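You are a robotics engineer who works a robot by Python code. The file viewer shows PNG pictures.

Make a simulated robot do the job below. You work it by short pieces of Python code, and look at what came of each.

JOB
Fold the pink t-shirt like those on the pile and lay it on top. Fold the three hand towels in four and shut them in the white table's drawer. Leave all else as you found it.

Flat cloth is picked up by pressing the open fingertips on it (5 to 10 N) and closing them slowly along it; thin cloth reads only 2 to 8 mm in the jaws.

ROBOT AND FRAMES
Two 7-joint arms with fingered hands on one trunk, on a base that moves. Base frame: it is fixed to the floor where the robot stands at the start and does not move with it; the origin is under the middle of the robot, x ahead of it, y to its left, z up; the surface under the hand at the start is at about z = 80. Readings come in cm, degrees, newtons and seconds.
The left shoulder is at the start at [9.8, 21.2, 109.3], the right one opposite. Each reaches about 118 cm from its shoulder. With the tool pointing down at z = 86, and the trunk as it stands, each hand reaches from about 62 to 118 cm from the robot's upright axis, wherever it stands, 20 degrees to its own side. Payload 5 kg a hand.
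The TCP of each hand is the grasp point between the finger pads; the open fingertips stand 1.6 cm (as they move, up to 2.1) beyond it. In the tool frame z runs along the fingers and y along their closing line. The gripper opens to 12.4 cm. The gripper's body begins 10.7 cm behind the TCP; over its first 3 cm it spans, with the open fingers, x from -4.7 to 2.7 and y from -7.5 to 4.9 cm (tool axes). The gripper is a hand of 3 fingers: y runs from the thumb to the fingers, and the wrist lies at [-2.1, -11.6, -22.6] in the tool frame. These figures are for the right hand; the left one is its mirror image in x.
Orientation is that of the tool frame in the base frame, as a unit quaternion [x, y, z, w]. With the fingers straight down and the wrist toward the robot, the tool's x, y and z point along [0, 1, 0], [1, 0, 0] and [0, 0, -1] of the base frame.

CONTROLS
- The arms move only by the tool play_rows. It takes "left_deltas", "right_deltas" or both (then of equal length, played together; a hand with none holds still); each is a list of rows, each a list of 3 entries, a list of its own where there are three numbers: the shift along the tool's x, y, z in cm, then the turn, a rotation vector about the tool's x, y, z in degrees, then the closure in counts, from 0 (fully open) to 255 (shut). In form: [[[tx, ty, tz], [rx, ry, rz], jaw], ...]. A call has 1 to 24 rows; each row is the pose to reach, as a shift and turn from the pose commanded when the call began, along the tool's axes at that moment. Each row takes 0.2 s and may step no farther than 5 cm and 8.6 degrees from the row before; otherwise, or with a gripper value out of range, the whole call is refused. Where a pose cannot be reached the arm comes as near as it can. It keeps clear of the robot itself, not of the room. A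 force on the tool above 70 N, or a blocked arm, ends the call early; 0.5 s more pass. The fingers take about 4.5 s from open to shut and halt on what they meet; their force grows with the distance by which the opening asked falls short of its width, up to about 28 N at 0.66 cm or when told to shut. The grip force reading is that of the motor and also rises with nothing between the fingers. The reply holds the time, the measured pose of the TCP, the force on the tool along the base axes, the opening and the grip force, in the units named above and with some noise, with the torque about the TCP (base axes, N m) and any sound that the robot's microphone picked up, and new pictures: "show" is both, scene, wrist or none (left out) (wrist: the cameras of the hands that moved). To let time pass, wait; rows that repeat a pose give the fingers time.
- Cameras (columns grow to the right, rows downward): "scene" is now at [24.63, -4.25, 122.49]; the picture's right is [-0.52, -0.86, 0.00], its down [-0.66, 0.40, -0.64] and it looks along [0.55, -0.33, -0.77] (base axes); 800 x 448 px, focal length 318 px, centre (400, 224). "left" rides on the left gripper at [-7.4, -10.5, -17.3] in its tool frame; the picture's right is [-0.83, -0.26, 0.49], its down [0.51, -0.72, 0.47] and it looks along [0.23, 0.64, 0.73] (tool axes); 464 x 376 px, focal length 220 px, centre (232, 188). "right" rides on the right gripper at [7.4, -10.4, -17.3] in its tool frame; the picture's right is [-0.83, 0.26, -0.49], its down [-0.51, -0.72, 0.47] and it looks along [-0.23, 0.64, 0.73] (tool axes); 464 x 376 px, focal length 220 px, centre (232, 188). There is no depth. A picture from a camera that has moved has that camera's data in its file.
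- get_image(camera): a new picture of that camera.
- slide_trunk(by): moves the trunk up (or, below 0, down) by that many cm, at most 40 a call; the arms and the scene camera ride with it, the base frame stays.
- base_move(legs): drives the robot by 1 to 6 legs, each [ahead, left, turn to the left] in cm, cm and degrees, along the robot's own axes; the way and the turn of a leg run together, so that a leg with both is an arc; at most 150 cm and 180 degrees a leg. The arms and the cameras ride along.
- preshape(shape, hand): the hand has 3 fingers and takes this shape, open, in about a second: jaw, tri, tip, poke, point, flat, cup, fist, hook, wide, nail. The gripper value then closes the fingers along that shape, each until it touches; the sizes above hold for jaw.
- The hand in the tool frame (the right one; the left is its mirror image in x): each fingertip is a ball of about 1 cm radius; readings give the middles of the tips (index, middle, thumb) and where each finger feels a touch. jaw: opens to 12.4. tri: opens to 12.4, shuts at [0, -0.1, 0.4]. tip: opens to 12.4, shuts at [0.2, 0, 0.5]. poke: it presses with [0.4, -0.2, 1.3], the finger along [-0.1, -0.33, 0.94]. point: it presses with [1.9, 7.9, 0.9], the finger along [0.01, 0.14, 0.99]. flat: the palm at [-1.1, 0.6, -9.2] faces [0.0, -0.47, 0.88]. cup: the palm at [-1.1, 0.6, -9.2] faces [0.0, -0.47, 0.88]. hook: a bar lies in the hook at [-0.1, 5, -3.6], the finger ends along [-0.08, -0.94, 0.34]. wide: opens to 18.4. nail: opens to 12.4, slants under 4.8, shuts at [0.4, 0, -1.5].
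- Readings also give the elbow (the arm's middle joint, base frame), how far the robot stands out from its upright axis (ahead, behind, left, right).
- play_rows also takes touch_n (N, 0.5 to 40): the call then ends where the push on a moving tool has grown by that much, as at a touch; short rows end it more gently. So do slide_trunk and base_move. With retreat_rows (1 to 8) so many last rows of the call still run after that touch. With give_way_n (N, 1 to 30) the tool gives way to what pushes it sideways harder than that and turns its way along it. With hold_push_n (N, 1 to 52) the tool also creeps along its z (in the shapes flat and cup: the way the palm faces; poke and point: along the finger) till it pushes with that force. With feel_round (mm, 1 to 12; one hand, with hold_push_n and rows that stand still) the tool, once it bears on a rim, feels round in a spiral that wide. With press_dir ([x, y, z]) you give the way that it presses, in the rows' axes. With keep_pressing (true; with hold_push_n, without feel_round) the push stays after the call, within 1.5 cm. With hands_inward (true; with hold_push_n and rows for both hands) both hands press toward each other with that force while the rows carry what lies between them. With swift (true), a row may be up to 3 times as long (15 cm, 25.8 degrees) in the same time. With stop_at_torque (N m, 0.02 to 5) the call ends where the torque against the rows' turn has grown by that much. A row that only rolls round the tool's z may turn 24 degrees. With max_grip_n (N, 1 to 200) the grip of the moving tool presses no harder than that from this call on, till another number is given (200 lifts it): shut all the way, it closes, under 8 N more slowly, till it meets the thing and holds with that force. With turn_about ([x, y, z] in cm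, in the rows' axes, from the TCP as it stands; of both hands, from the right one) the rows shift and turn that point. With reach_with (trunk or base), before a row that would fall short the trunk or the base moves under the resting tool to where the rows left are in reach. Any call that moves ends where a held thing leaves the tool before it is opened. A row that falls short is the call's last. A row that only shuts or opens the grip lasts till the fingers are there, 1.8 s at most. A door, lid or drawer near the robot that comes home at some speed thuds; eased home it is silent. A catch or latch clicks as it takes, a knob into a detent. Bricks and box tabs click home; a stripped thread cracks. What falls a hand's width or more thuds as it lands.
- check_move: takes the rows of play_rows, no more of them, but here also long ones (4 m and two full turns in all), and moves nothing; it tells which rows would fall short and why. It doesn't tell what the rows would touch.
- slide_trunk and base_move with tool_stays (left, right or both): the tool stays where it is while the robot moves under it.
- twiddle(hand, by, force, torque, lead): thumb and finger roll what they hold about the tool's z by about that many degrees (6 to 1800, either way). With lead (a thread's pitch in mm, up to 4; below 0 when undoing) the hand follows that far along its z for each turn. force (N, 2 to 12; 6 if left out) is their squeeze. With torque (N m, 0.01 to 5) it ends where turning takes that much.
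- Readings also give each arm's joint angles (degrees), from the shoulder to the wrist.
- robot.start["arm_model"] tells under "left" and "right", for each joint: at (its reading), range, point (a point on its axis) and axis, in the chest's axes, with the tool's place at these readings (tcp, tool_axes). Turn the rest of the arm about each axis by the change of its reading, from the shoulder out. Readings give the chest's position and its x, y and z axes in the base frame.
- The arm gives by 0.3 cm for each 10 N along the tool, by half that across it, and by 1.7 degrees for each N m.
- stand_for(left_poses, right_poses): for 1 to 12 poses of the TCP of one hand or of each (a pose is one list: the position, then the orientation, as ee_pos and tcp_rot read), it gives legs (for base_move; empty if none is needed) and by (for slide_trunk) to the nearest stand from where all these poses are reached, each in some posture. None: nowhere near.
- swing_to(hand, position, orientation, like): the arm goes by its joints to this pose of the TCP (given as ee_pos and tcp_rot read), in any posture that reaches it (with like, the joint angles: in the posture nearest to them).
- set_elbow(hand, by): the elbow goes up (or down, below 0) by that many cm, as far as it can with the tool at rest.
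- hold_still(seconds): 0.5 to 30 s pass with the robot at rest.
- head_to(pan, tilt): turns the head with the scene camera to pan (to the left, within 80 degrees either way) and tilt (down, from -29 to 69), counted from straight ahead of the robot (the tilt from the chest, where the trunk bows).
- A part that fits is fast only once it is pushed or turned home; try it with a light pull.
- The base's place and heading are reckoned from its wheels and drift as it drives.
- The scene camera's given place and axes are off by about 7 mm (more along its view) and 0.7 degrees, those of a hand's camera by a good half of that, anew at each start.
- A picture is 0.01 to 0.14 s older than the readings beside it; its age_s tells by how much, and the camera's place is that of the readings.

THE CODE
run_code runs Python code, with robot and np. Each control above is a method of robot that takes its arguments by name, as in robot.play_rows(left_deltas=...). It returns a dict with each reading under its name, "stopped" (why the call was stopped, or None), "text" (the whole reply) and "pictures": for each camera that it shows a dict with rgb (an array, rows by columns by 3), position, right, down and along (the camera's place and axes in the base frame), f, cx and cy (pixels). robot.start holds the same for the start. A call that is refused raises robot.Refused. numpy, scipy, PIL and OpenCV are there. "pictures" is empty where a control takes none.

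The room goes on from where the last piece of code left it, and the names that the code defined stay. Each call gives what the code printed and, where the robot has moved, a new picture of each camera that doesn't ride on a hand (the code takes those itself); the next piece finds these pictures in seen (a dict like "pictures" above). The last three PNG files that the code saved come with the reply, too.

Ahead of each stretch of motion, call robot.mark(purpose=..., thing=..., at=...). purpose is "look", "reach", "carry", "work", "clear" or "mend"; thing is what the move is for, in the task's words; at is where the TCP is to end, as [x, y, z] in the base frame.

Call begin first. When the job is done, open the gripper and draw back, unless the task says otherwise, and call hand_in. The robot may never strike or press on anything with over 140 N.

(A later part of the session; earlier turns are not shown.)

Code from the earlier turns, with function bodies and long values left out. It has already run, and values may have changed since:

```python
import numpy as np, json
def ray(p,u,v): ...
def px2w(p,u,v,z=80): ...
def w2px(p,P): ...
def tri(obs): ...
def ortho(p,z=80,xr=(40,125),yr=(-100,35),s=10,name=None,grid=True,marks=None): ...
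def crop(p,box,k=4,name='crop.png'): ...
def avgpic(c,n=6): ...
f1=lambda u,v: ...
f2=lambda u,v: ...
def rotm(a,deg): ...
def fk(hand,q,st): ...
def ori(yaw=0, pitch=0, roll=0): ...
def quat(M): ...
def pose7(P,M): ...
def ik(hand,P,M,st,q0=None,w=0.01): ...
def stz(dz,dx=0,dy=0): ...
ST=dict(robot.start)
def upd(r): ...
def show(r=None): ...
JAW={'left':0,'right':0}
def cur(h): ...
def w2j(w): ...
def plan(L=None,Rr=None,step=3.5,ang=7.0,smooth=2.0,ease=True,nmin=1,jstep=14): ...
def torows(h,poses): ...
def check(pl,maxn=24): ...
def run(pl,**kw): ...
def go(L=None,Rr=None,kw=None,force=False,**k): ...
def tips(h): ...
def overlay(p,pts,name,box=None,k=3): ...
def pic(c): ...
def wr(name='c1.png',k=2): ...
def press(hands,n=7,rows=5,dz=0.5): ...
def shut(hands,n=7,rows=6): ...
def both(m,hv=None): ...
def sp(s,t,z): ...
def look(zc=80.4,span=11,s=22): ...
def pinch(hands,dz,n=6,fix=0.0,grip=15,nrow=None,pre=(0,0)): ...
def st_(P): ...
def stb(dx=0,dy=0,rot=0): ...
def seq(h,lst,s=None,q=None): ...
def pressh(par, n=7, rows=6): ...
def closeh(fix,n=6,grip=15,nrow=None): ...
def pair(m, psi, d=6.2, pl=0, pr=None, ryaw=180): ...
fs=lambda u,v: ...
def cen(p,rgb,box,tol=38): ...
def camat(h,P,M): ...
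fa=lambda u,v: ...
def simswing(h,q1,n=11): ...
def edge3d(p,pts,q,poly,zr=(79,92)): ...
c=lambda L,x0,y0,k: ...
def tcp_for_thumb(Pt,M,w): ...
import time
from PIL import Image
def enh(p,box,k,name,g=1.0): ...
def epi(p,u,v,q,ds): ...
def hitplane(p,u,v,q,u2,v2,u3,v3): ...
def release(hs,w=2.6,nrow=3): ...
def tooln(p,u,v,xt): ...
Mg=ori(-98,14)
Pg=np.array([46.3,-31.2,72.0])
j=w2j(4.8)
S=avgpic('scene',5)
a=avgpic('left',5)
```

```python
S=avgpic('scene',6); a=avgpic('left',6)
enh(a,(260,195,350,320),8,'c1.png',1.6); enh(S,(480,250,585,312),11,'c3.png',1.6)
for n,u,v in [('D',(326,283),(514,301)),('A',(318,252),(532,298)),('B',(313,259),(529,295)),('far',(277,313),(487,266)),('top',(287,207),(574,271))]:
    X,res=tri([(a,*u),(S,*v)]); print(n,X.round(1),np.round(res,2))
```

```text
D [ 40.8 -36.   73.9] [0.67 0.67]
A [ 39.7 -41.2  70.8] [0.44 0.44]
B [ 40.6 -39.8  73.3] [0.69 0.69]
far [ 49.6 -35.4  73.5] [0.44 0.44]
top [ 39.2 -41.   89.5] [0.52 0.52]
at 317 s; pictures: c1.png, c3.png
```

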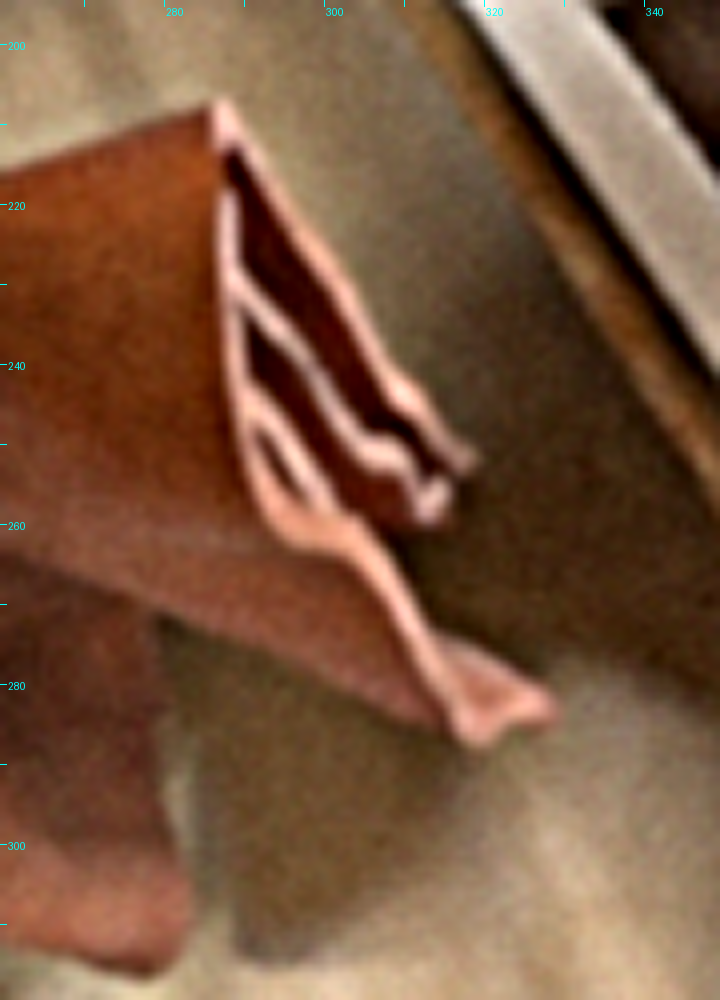

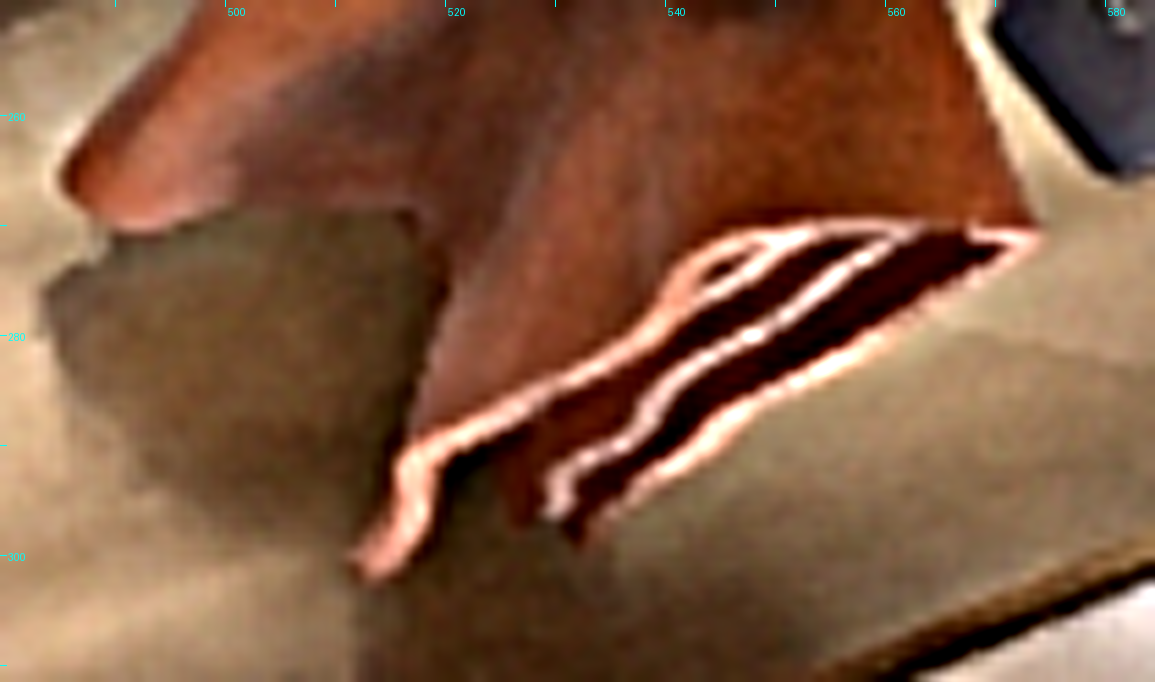

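```python
W=[((46.8,-30,92.8),ori(-94,-4)),((47.2,-24.5,91.6),ori(-94,-8)),((47,-27.5,89.3),ori(-94,-10)),((46.6,-33.5,85.3),ori(-94,-14)),((46.2,-39.5,79.5),ori(-94,-18)),((45.9,-44.5,74.6),ori(-94,-22)),((45.7,-47.8,71.6),ori(-94,-25))]
print(check(plan(W,None))[1][:300]); seq('left',W)
r=go(W,None,step=1.9,smooth=0.9,ang=5)
S=avgpic('scene',3); a=avgpic('left',3)
Image.fromarray(a['rgb']).resize((928,752),Image.LANCZOS).save('c1.png'); enh(S,(440,200,640,340),6,'c3.png',1.4)
```

```text
every row is in reach
left fingertips at the last pose, as now bent (base frame): [[44.7, -48.3, 70.7], [47.2, -48.6, 70.9], [45.8, -46.3, 71.9]]
  left [ 47. -30.  93.] [104.   8. -98. 128.  60. -60.  31.] err 0.0 el [ 69.  20. 117.]
  left [ 47. -24.  92.] [ 105.   13. -100.  132.   61.  -62.   30.] err 0.0 el [ 69.  24. 118.]
  left [ 47. -28.  89.] [ 104.    8. -101.  127.   61.  -63.   30.] err 0.0 el [ 69.  19. 117.]
  left [ 47. -34.  85.] [ 101.   -1. -103.  117.   61.  -64.   30.] err 0.0 el [ 69.  12. 115.]
  left [ 46. -40.  80.] [  98.  -10. -107.  104.   62.  -64.   27.] err 0.0 el [ 66.   4. 112.]
  left [ 46. -44.  75.] [  94.  -18. -110.   91.   64.  -65.   23.] err 0.0 el [ 63.  -2. 110.]
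  left [ 46. -48.  72.] [  81.  -21. -104.   81.   57.  -74.   14.] err 0.0 el [ 58.  -4. 102.]
left [45.82, -47.78, 71.61] F [-3.5, -2.2, 0.6] w 0.0 g 20.4 q [69.3, -19.4, -93.3, 81.6, 44.2, -83.7, 6.3] el [53.0, -2.99, 95.3]
right [96.06, -51.96, 97.98] F [-0.3, 0.3, 0.4] w 4.51 g 0.0 q [89.6, 72.2, -69.7, 88.5, 102.6, -36.7, -25.4] el [39.01, -70.6, 120.19]
at 323 s; pictures: scene, c1.png, c3.png
```

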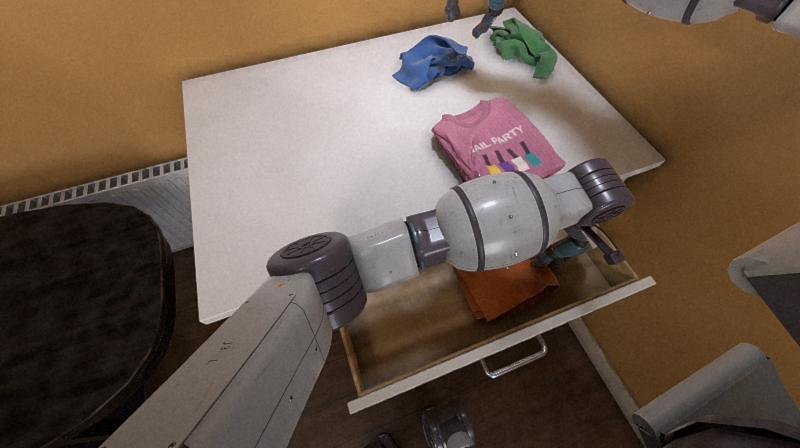

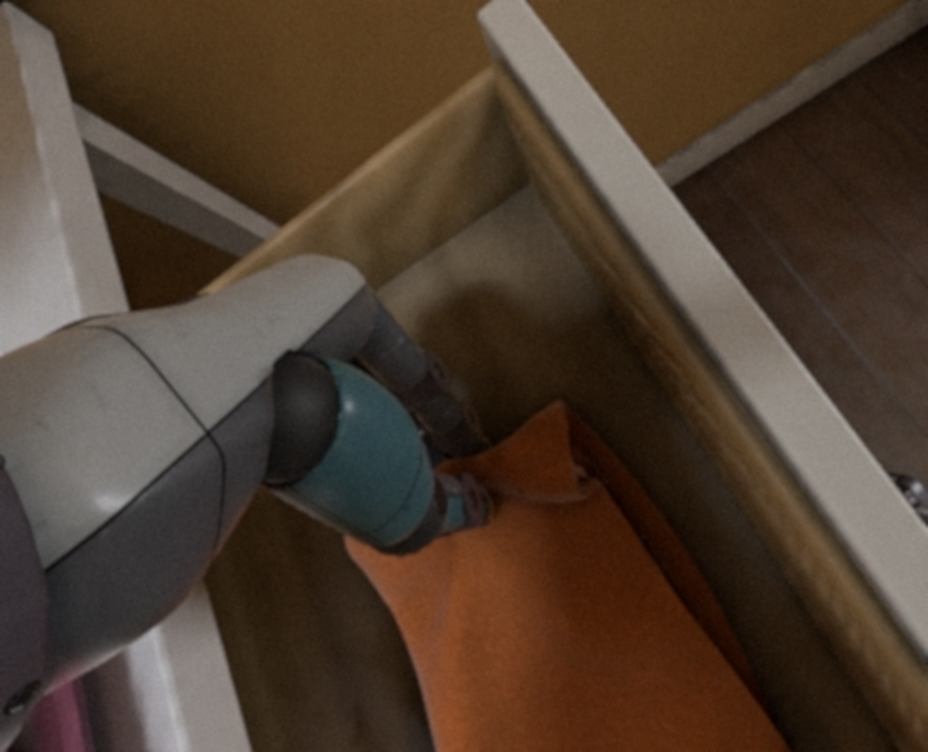

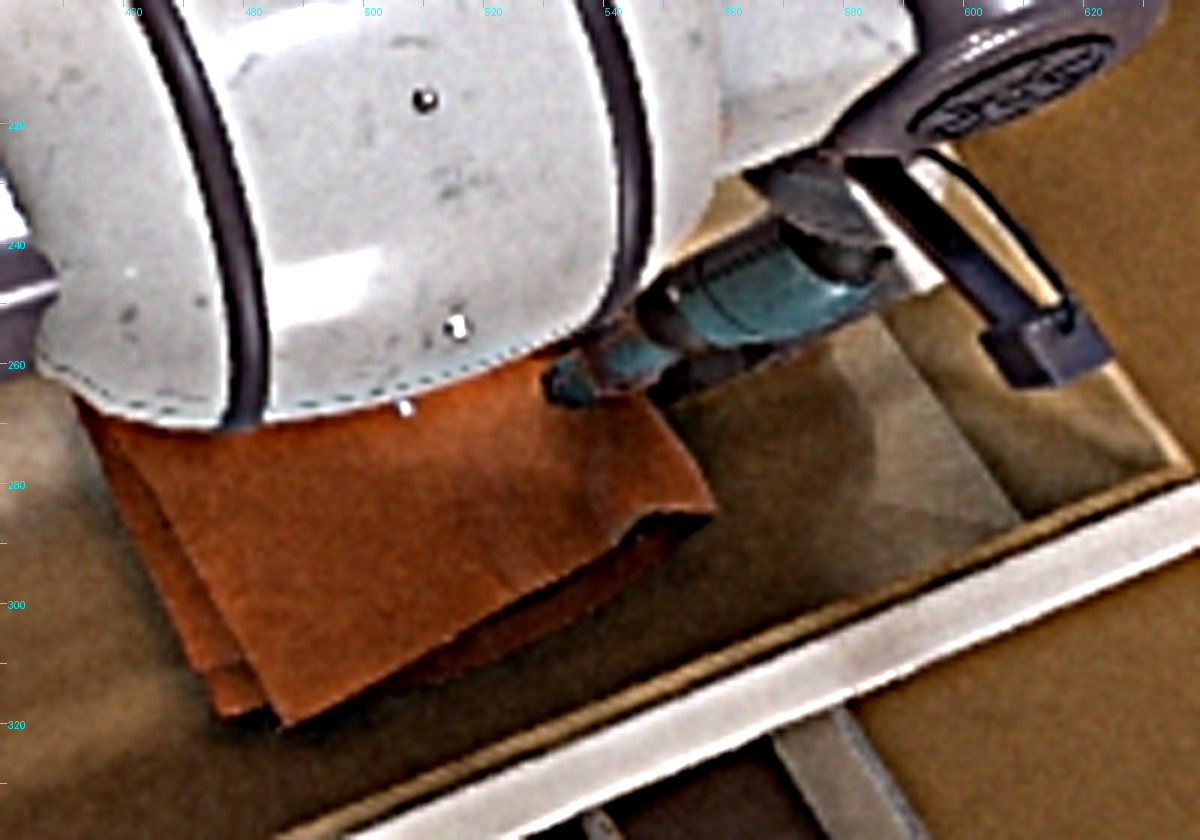

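```python
r=go([((45.7,-48.6,70.8),ori(-94,-25))],None,step=0.8,nmin=2)
robot.mark(purpose='clear',thing='orange hand towel',at=[76,-6,100])
j=w2j(3.2)
r=upd(robot.play_rows(left_deltas=[[[0,0,-0.2*k],[0,0,0],int(255+(j-255)*min(1,k/3))] for k in range(1,5)])); JAW['left']=j
P,M=cur('left')
W=[(P+[0,-0.8,2.5],M),(P+[0.5,0,8],ori(-94,-18)),((49,-38,88),ori(-92,-5)),((62,-22,96),ori(-80,5)),((78,-8,100),ori(-60,18))]
r=go(W,None,step=3.2,smooth=1.2)
S=avgpic('scene',5); a,b=wr()
ortho(S,70.3,(28,62),(-66,-15),20,'c3.png')
```

```text
left [45.73, -48.56, 70.78] F [-3.4, -1.8, 2.3] w 0.0 g 20.4 q [67.5, -20.2, -92.6, 79.4, 42.8, -83.4, 4.3] el [51.8, -3.68, 94.59]
right [96.05, -51.95, 97.97] F [-0.2, 0.4, 0.5] w 4.51 g 0.0 q [89.5, 72.1, -69.7, 88.5, 102.6, -36.7, -25.4] el [39.0, -70.59, 120.3]
left [78.17, -8.0, 99.94] F [-2.1, -0.6, 0.0] w 3.12 g 0.1 q [75.4, 42.8, -55.5, 123.1, 61.1, -54.4, 9.2] el [52.31, 46.6, 104.79]
right [96.06, -51.96, 97.97] F [0.1, 0.4, 0.5] w 4.51 g 0.0 q [89.6, 72.2, -69.7, 88.5, 102.7, -36.7, -25.4] el [38.99, -70.61, 120.19]
at 330 s; pictures: scene, c1.png, c3.png
```

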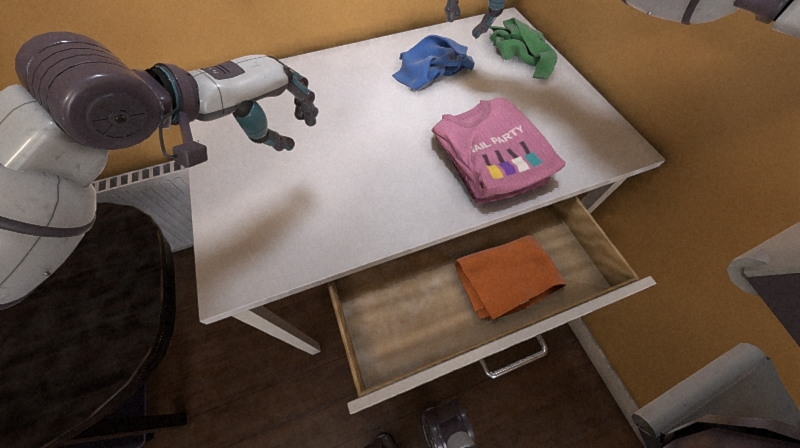

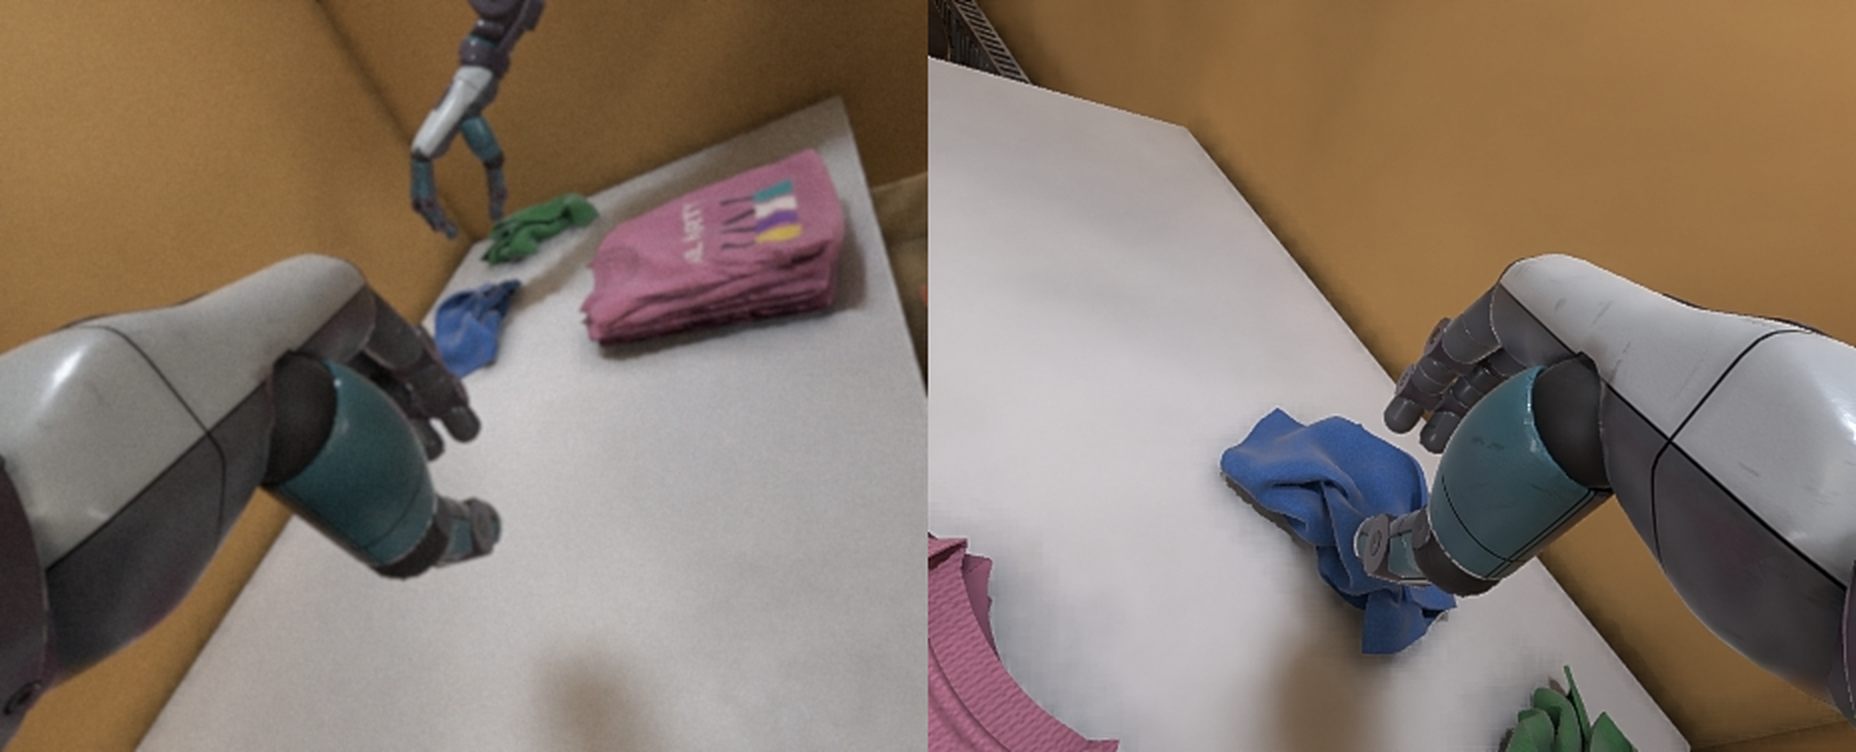

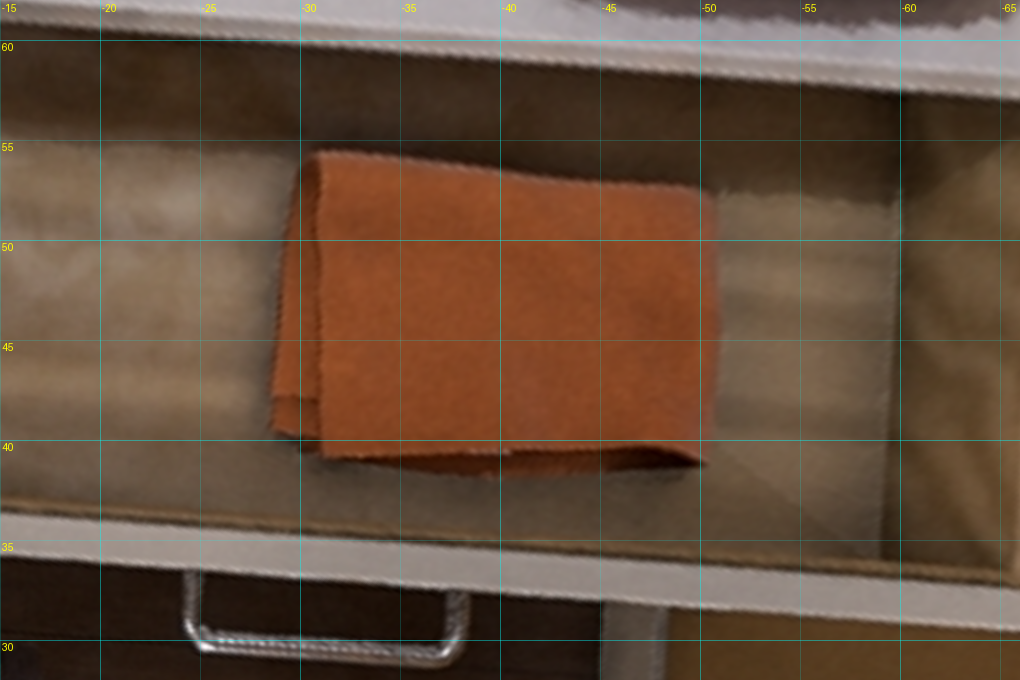

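```python
Sd=avgpic('scene',8)
robot.mark(purpose='look',thing='blue hand towel',at=[96,-52,98])
r=upd(robot.head_to(pan=-12,tilt=38))
S=avgpic('scene',12); a=avgpic('left',10); b=avgpic('right',8)
enh(S,(445,200,555,275),13,'c3.png',1.3); enh(b,(135,190,275,340),8,'c1.png',1.5); enh(Sd,(385,25,485,100),13,'c2.png',1.3)
```

```text
at 332 s; pictures: scene, c3.png, c1.png, c2.png
```

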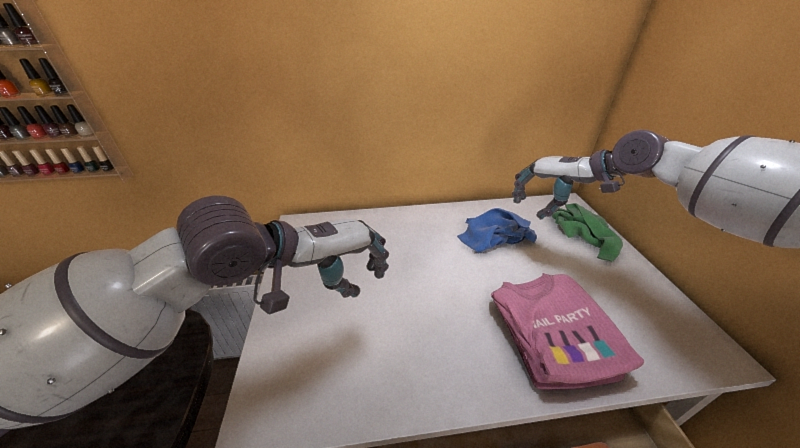

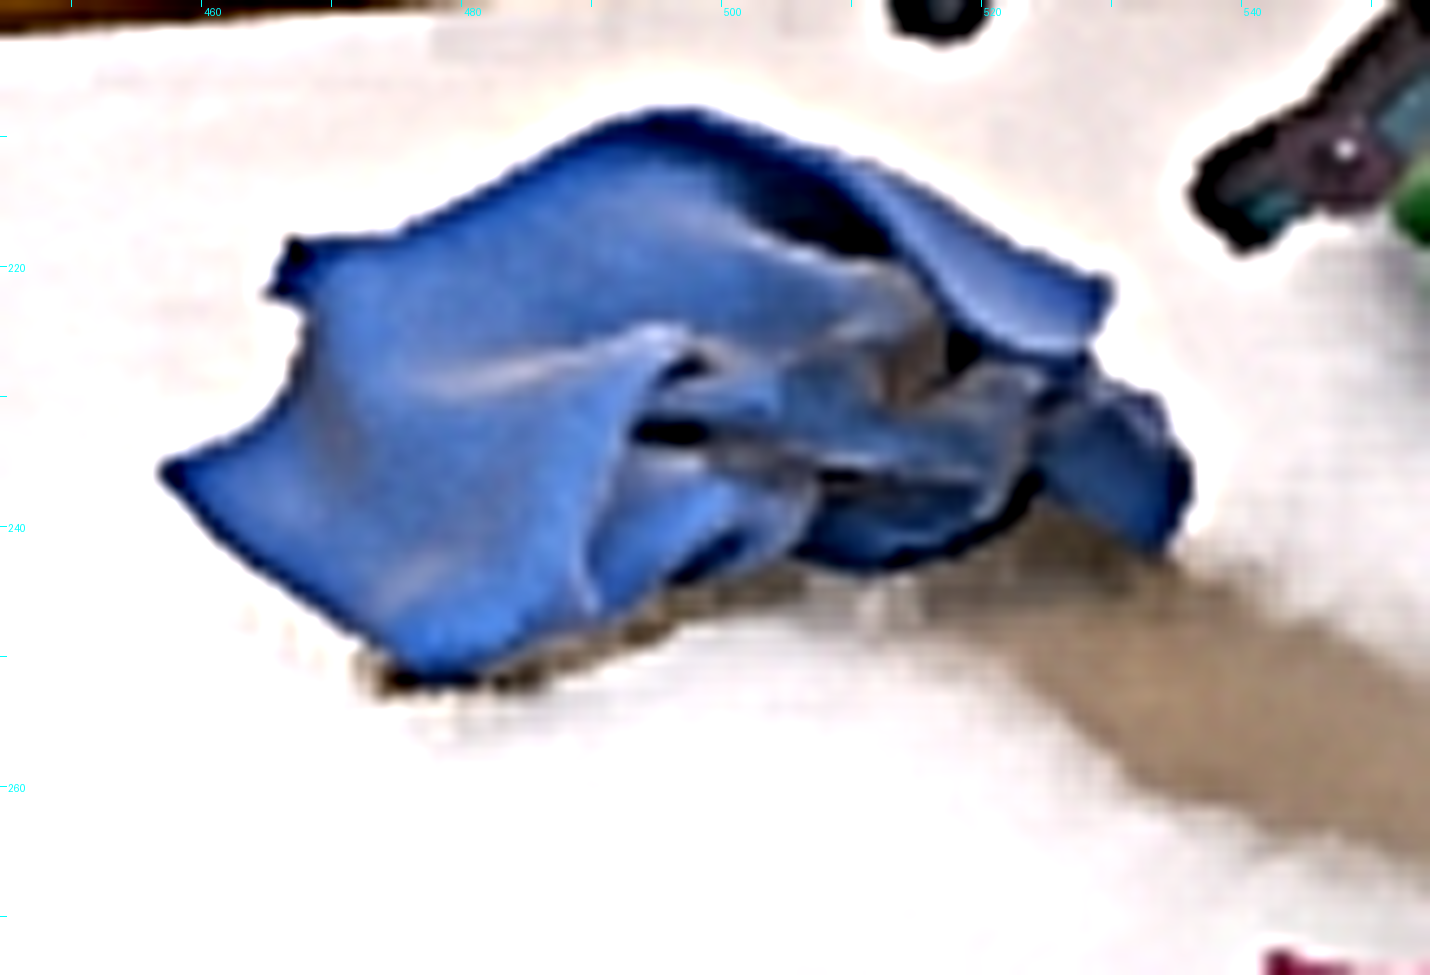

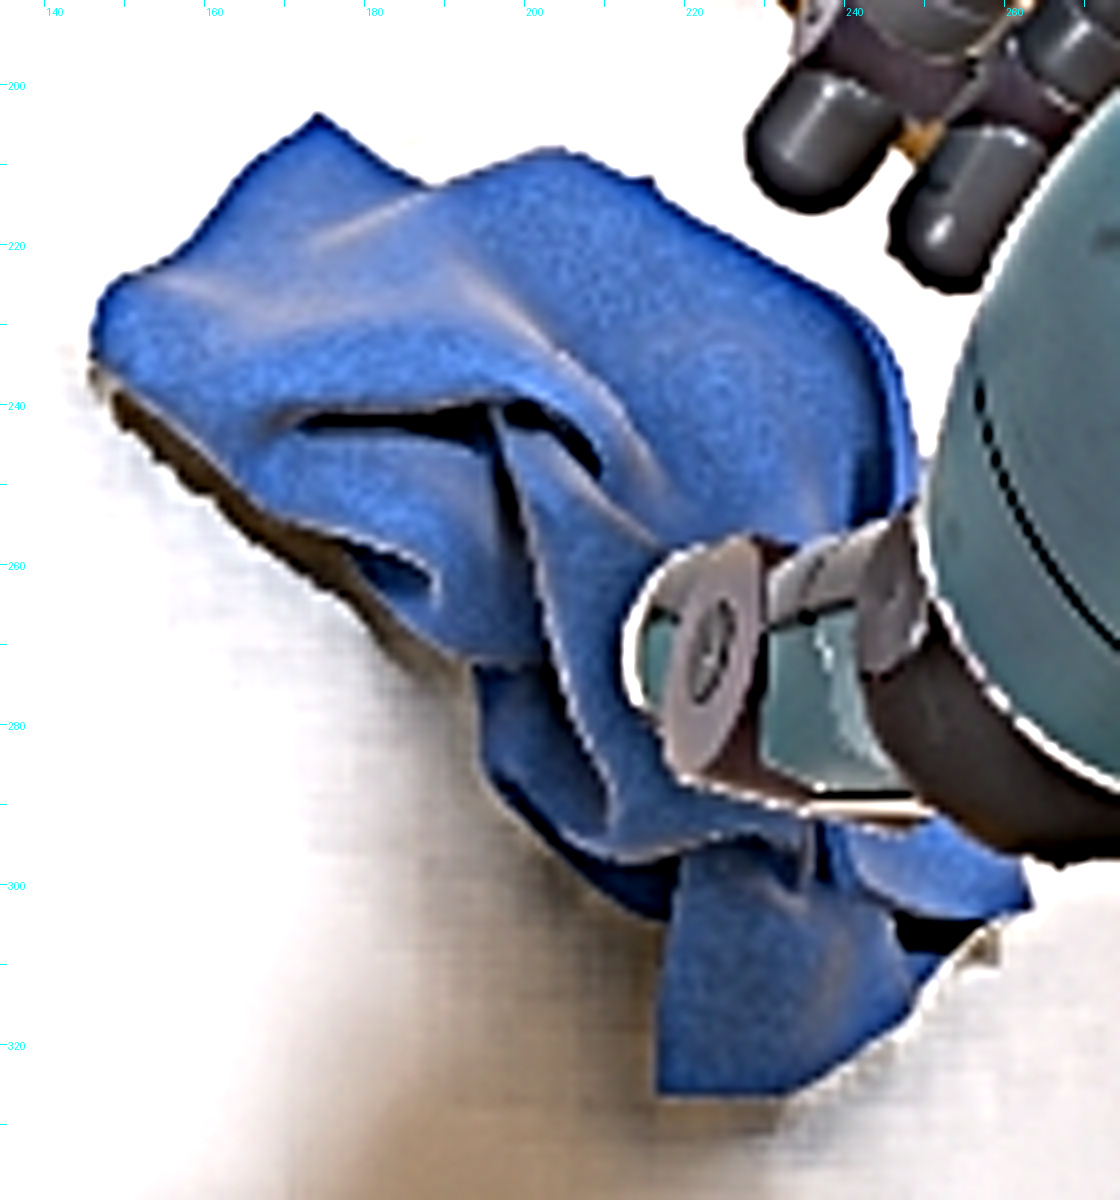

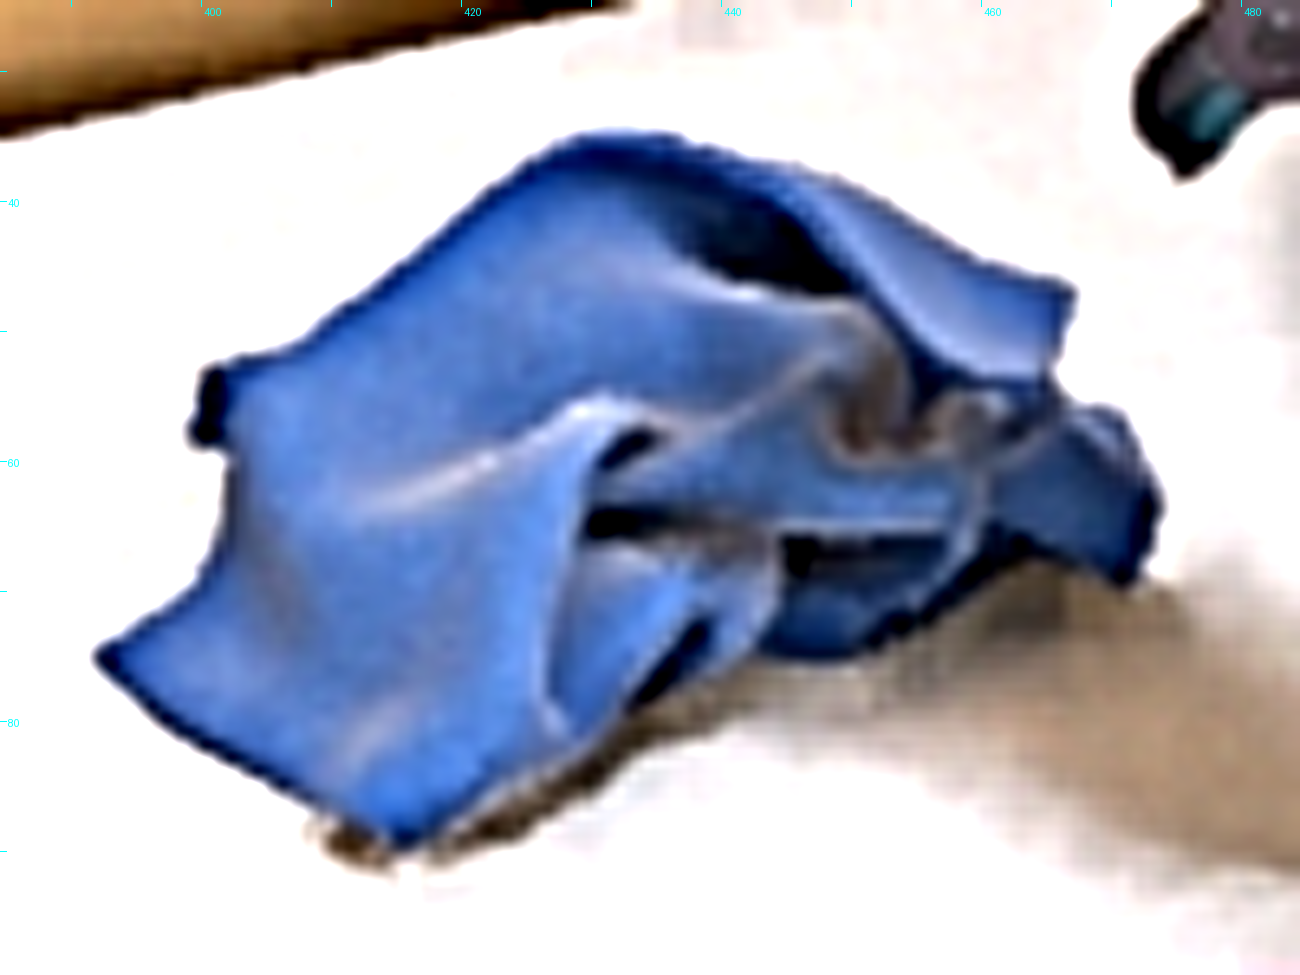

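```python
K={}
for n,u,v in [('K1',(174.5,204),(457,236)),('K2',(216.5,326),(533.5,242)),('K3',(263,302.5),(530,222)),('K4',(215,212),(467,218)),('K2e1',(219,300),(524,237.5)),('K2e2',(233,326),(536,236)),('K2e3',(248,315),(533,230)),('nl',(146,235),(477,252)),('rid',(196,239),(494,226)),('rid2',(211,296),(521,238))]:
    X,res=tri([(b,*u),(S,*v)]); K[n]=X; print(n,X.round(1),np.round(res,2))
for z in (80.8,82,83): print(z,px2w(b,216.5,326,z).round(1),px2w(S,533.5,242,z).round(1))
enh(a,(205,130,275,195),12,'c2.png',1.3); enh(b,(195,270,275,340),13,'c1.png',1.5)
```

```text
K1 [108.1 -38.8  80.1] [0.43 0.43]
K2 [ 99.2 -59.4  81.2] [0.23 0.23]
K3 [107.8 -62.8  82. ] [0.47 0.47]
K4 [114.7 -44.5  81.2] [0.27 0.27]
K2e1 [101.4 -57.2  81.8] [0.48 0.48]
K2e2 [100.9 -61.1  81.8] [0.2 0.2]
K2e3 [104.4 -62.1  81.4] [0.35 0.35]
nl [ 99.6 -41.9  80.1] [0.17 0.17]
rid [102.9 -47.9  85.7] [0.28 0.28]
rid2 [100.6 -55.9  82.2] [0.27 0.27]
80.8 [ 99.7 -59.4  80.8] [ 99.3 -59.7  80.8]
82 [ 98.9 -59.1  82. ] [ 98.1 -58.7  82. ]
83 [ 98.3 -58.9  83. ] [ 97.1 -57.9  83. ]
at 332 s; pictures: c2.png, c1.png
```

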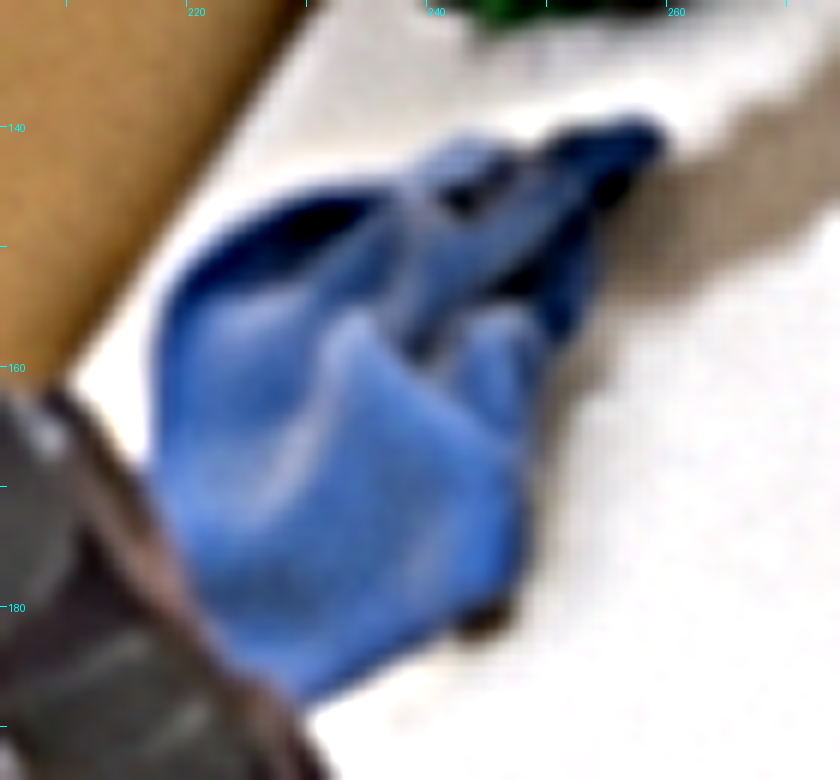

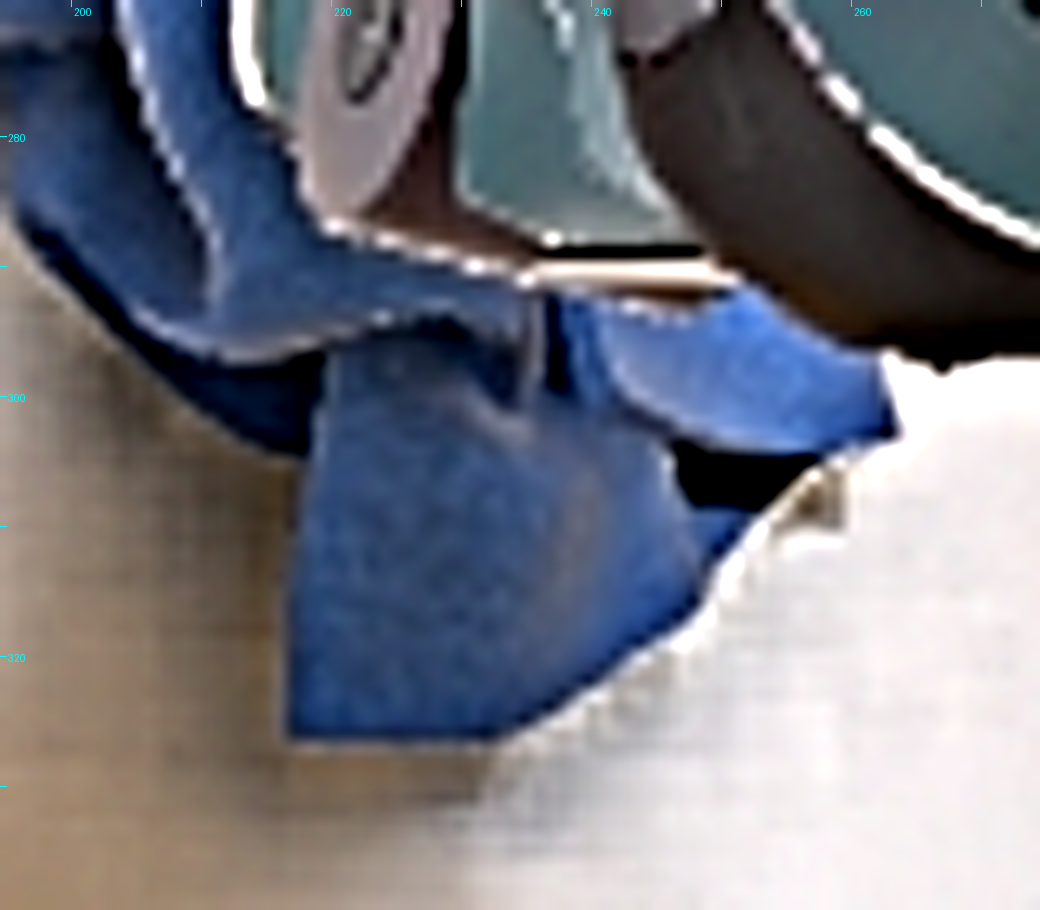

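```python
print(tri([(b,216.5,326),(S,533.5,242),(a,260,142)]))
print(px2w(b,232,302,82.3).round(1))
Mg=ori(3,12); w=3.0; j=w2j(w)
Pg=tcp_for_thumb([97.2,-59.3,0],Mg,w); Pg[2]=82.7; print(Pg)
robot.mark(purpose='reach',thing='blue hand towel',at=list(Pg.round(1)))
r=go(None,[((98.5,-58,91),ori(10,13),j),(Pg+[-0.3,0,3.6],Mg,j)],step=2.8,smooth=1.0)
b=avgpic('right',4); enh(b,(170,200,290,320),8,'c1.png',1.5)
P,M=cur('right'); ft=np.array(ST['right_fingertips'])
overlay(b,[Pg+Mg@t for t in ft]+[K['K2']],'c2.png',(170,200,290,320),8)
S=avgpic('scene',4); enh(S,(490,200,570,270),13,'c3.png',1.2)
```

```text
(array([100.20955838, -59.67886238,  80.37641778]), [np.float64(0.3087884321471265), np.float64(0.6392463699583116), np.float64(0.7044221904407842)])
[103.2 -58.7  82.3]
[ 99.6119599  -59.17359454  82.7       ]
left [78.17, -8.0, 99.95] F [-2.0, -0.4, 0.3] w 3.12 g 0.0 q [75.5, 42.8, -55.5, 123.1, 61.0, -54.5, 9.2] el [52.31, 46.6, 104.79]
right [99.34, -59.25, 86.3] F [0.1, 0.4, 0.2] w 3.12 g 0.1 q [86.0, 68.2, -76.3, 82.5, 63.3, -28.2, 23.2] el [41.21, -69.21, 117.4]
at 333 s; pictures: scene, c1.png, c2.png, c3.png
```

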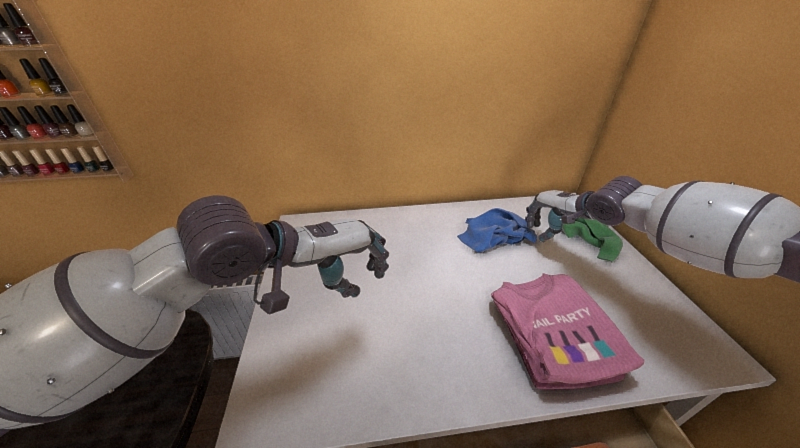

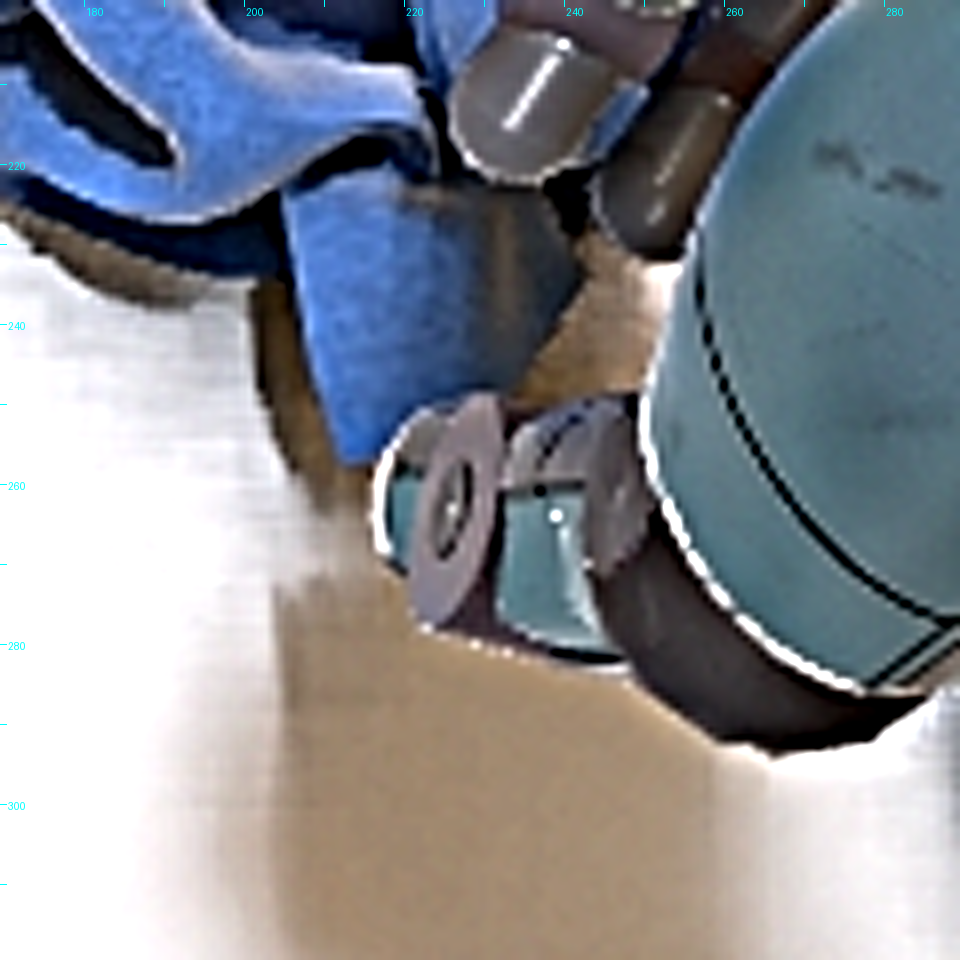

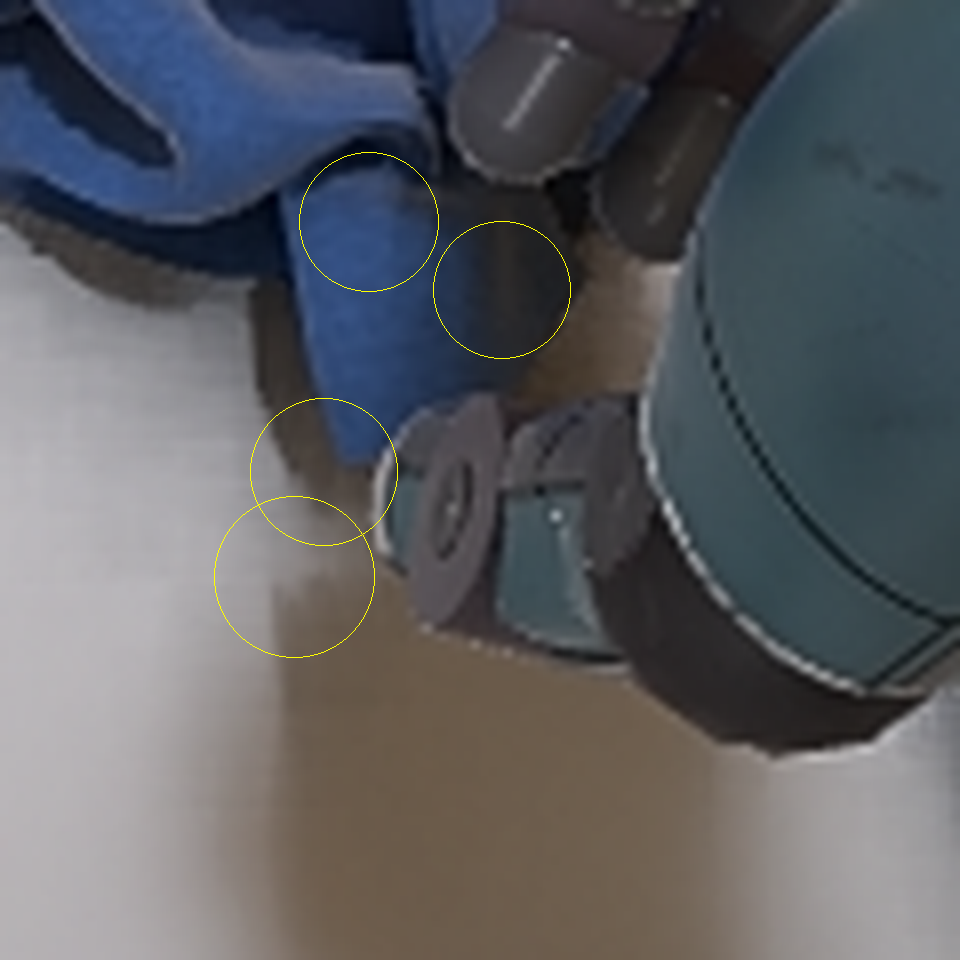

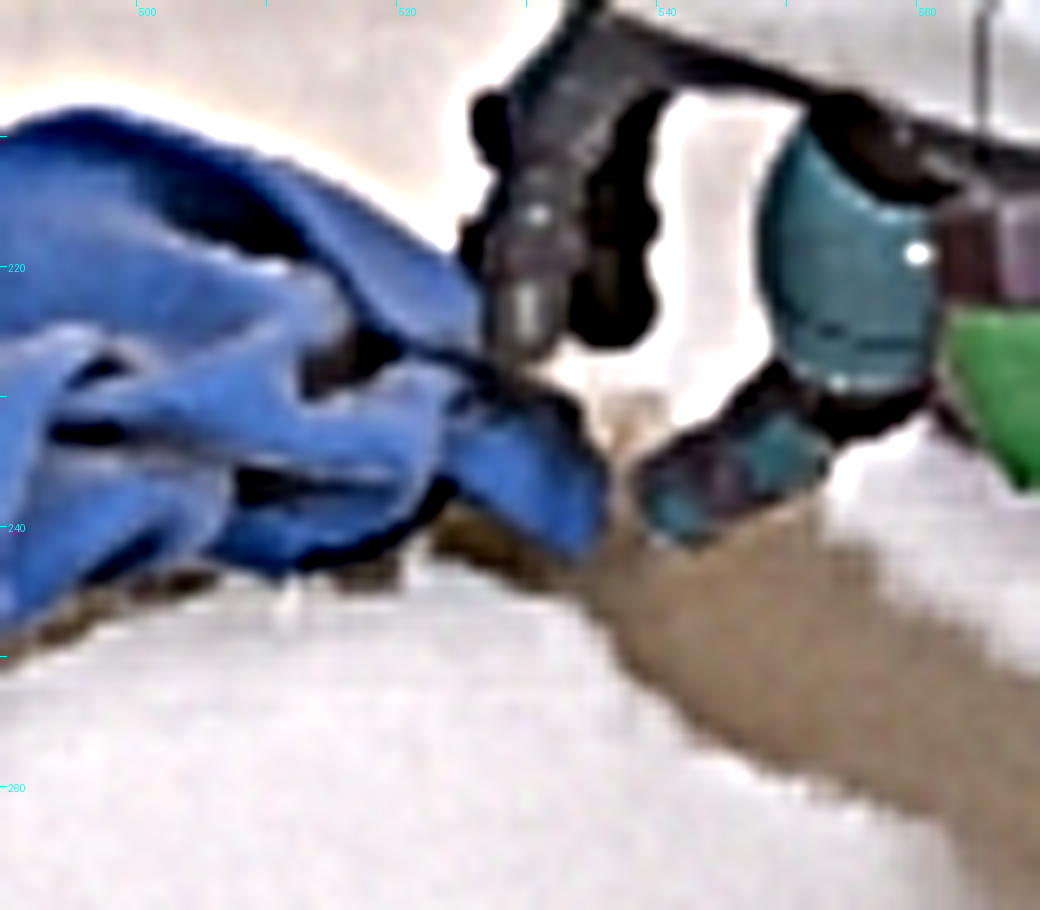

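```python
Pg=Pg+[0.2,-0.1,0]
r=go(None,[(Pg,Mg)],step=1.3)
pressh({'right':(0,0,0.3)},n=4,rows=4)
print(tips('right').round(1),ST.get('right_touch'))
b=avgpic('right',4); enh(b,(170,200,290,320),8,'c1.png',1.5)
S=avgpic('scene',4); enh(S,(490,200,570,270),13,'c3.png',1.2)
```

```text
left [78.15, -7.98, 99.96] F [-2.1, -0.5, 0.2] w 3.12 g 0.0 q [75.4, 42.8, -55.5, 123.1, 61.0, -54.4, 9.2] el [52.31, 46.6, 104.79]
right [99.75, -59.23, 82.82] F [0.0, -0.2, 1.3] w 3.12 g 0.0 q [85.1, 66.3, -78.5, 79.5, 62.1, -24.8, 24.1] el [42.21, -68.49, 116.22]
left [78.12, -7.97, 99.95] F [-2.4, -0.7, 0.4] w 3.12 g 0.1 q [75.4, 42.8, -55.5, 123.1, 61.0, -54.4, 9.2] el [52.31, 46.6, 104.79]
right [99.74, -59.23, 82.71] F [-0.6, -0.3, 4.5] w 3.04 g 0.0 q [85.0, 66.1, -78.3, 79.3, 62.1, -25.5, 24.5] el [42.31, -68.4, 116.2]
[('right', [-0.03, 0.08, -0.01])]
[[102.3 -58.4  82.7]
 [102.4 -60.7  82.7]
 [ 97.3 -59.3  81.8]] [None, None, [0.55, -2.96, 1.6]]
at 336 s; pictures: scene, c1.png, c3.png
```

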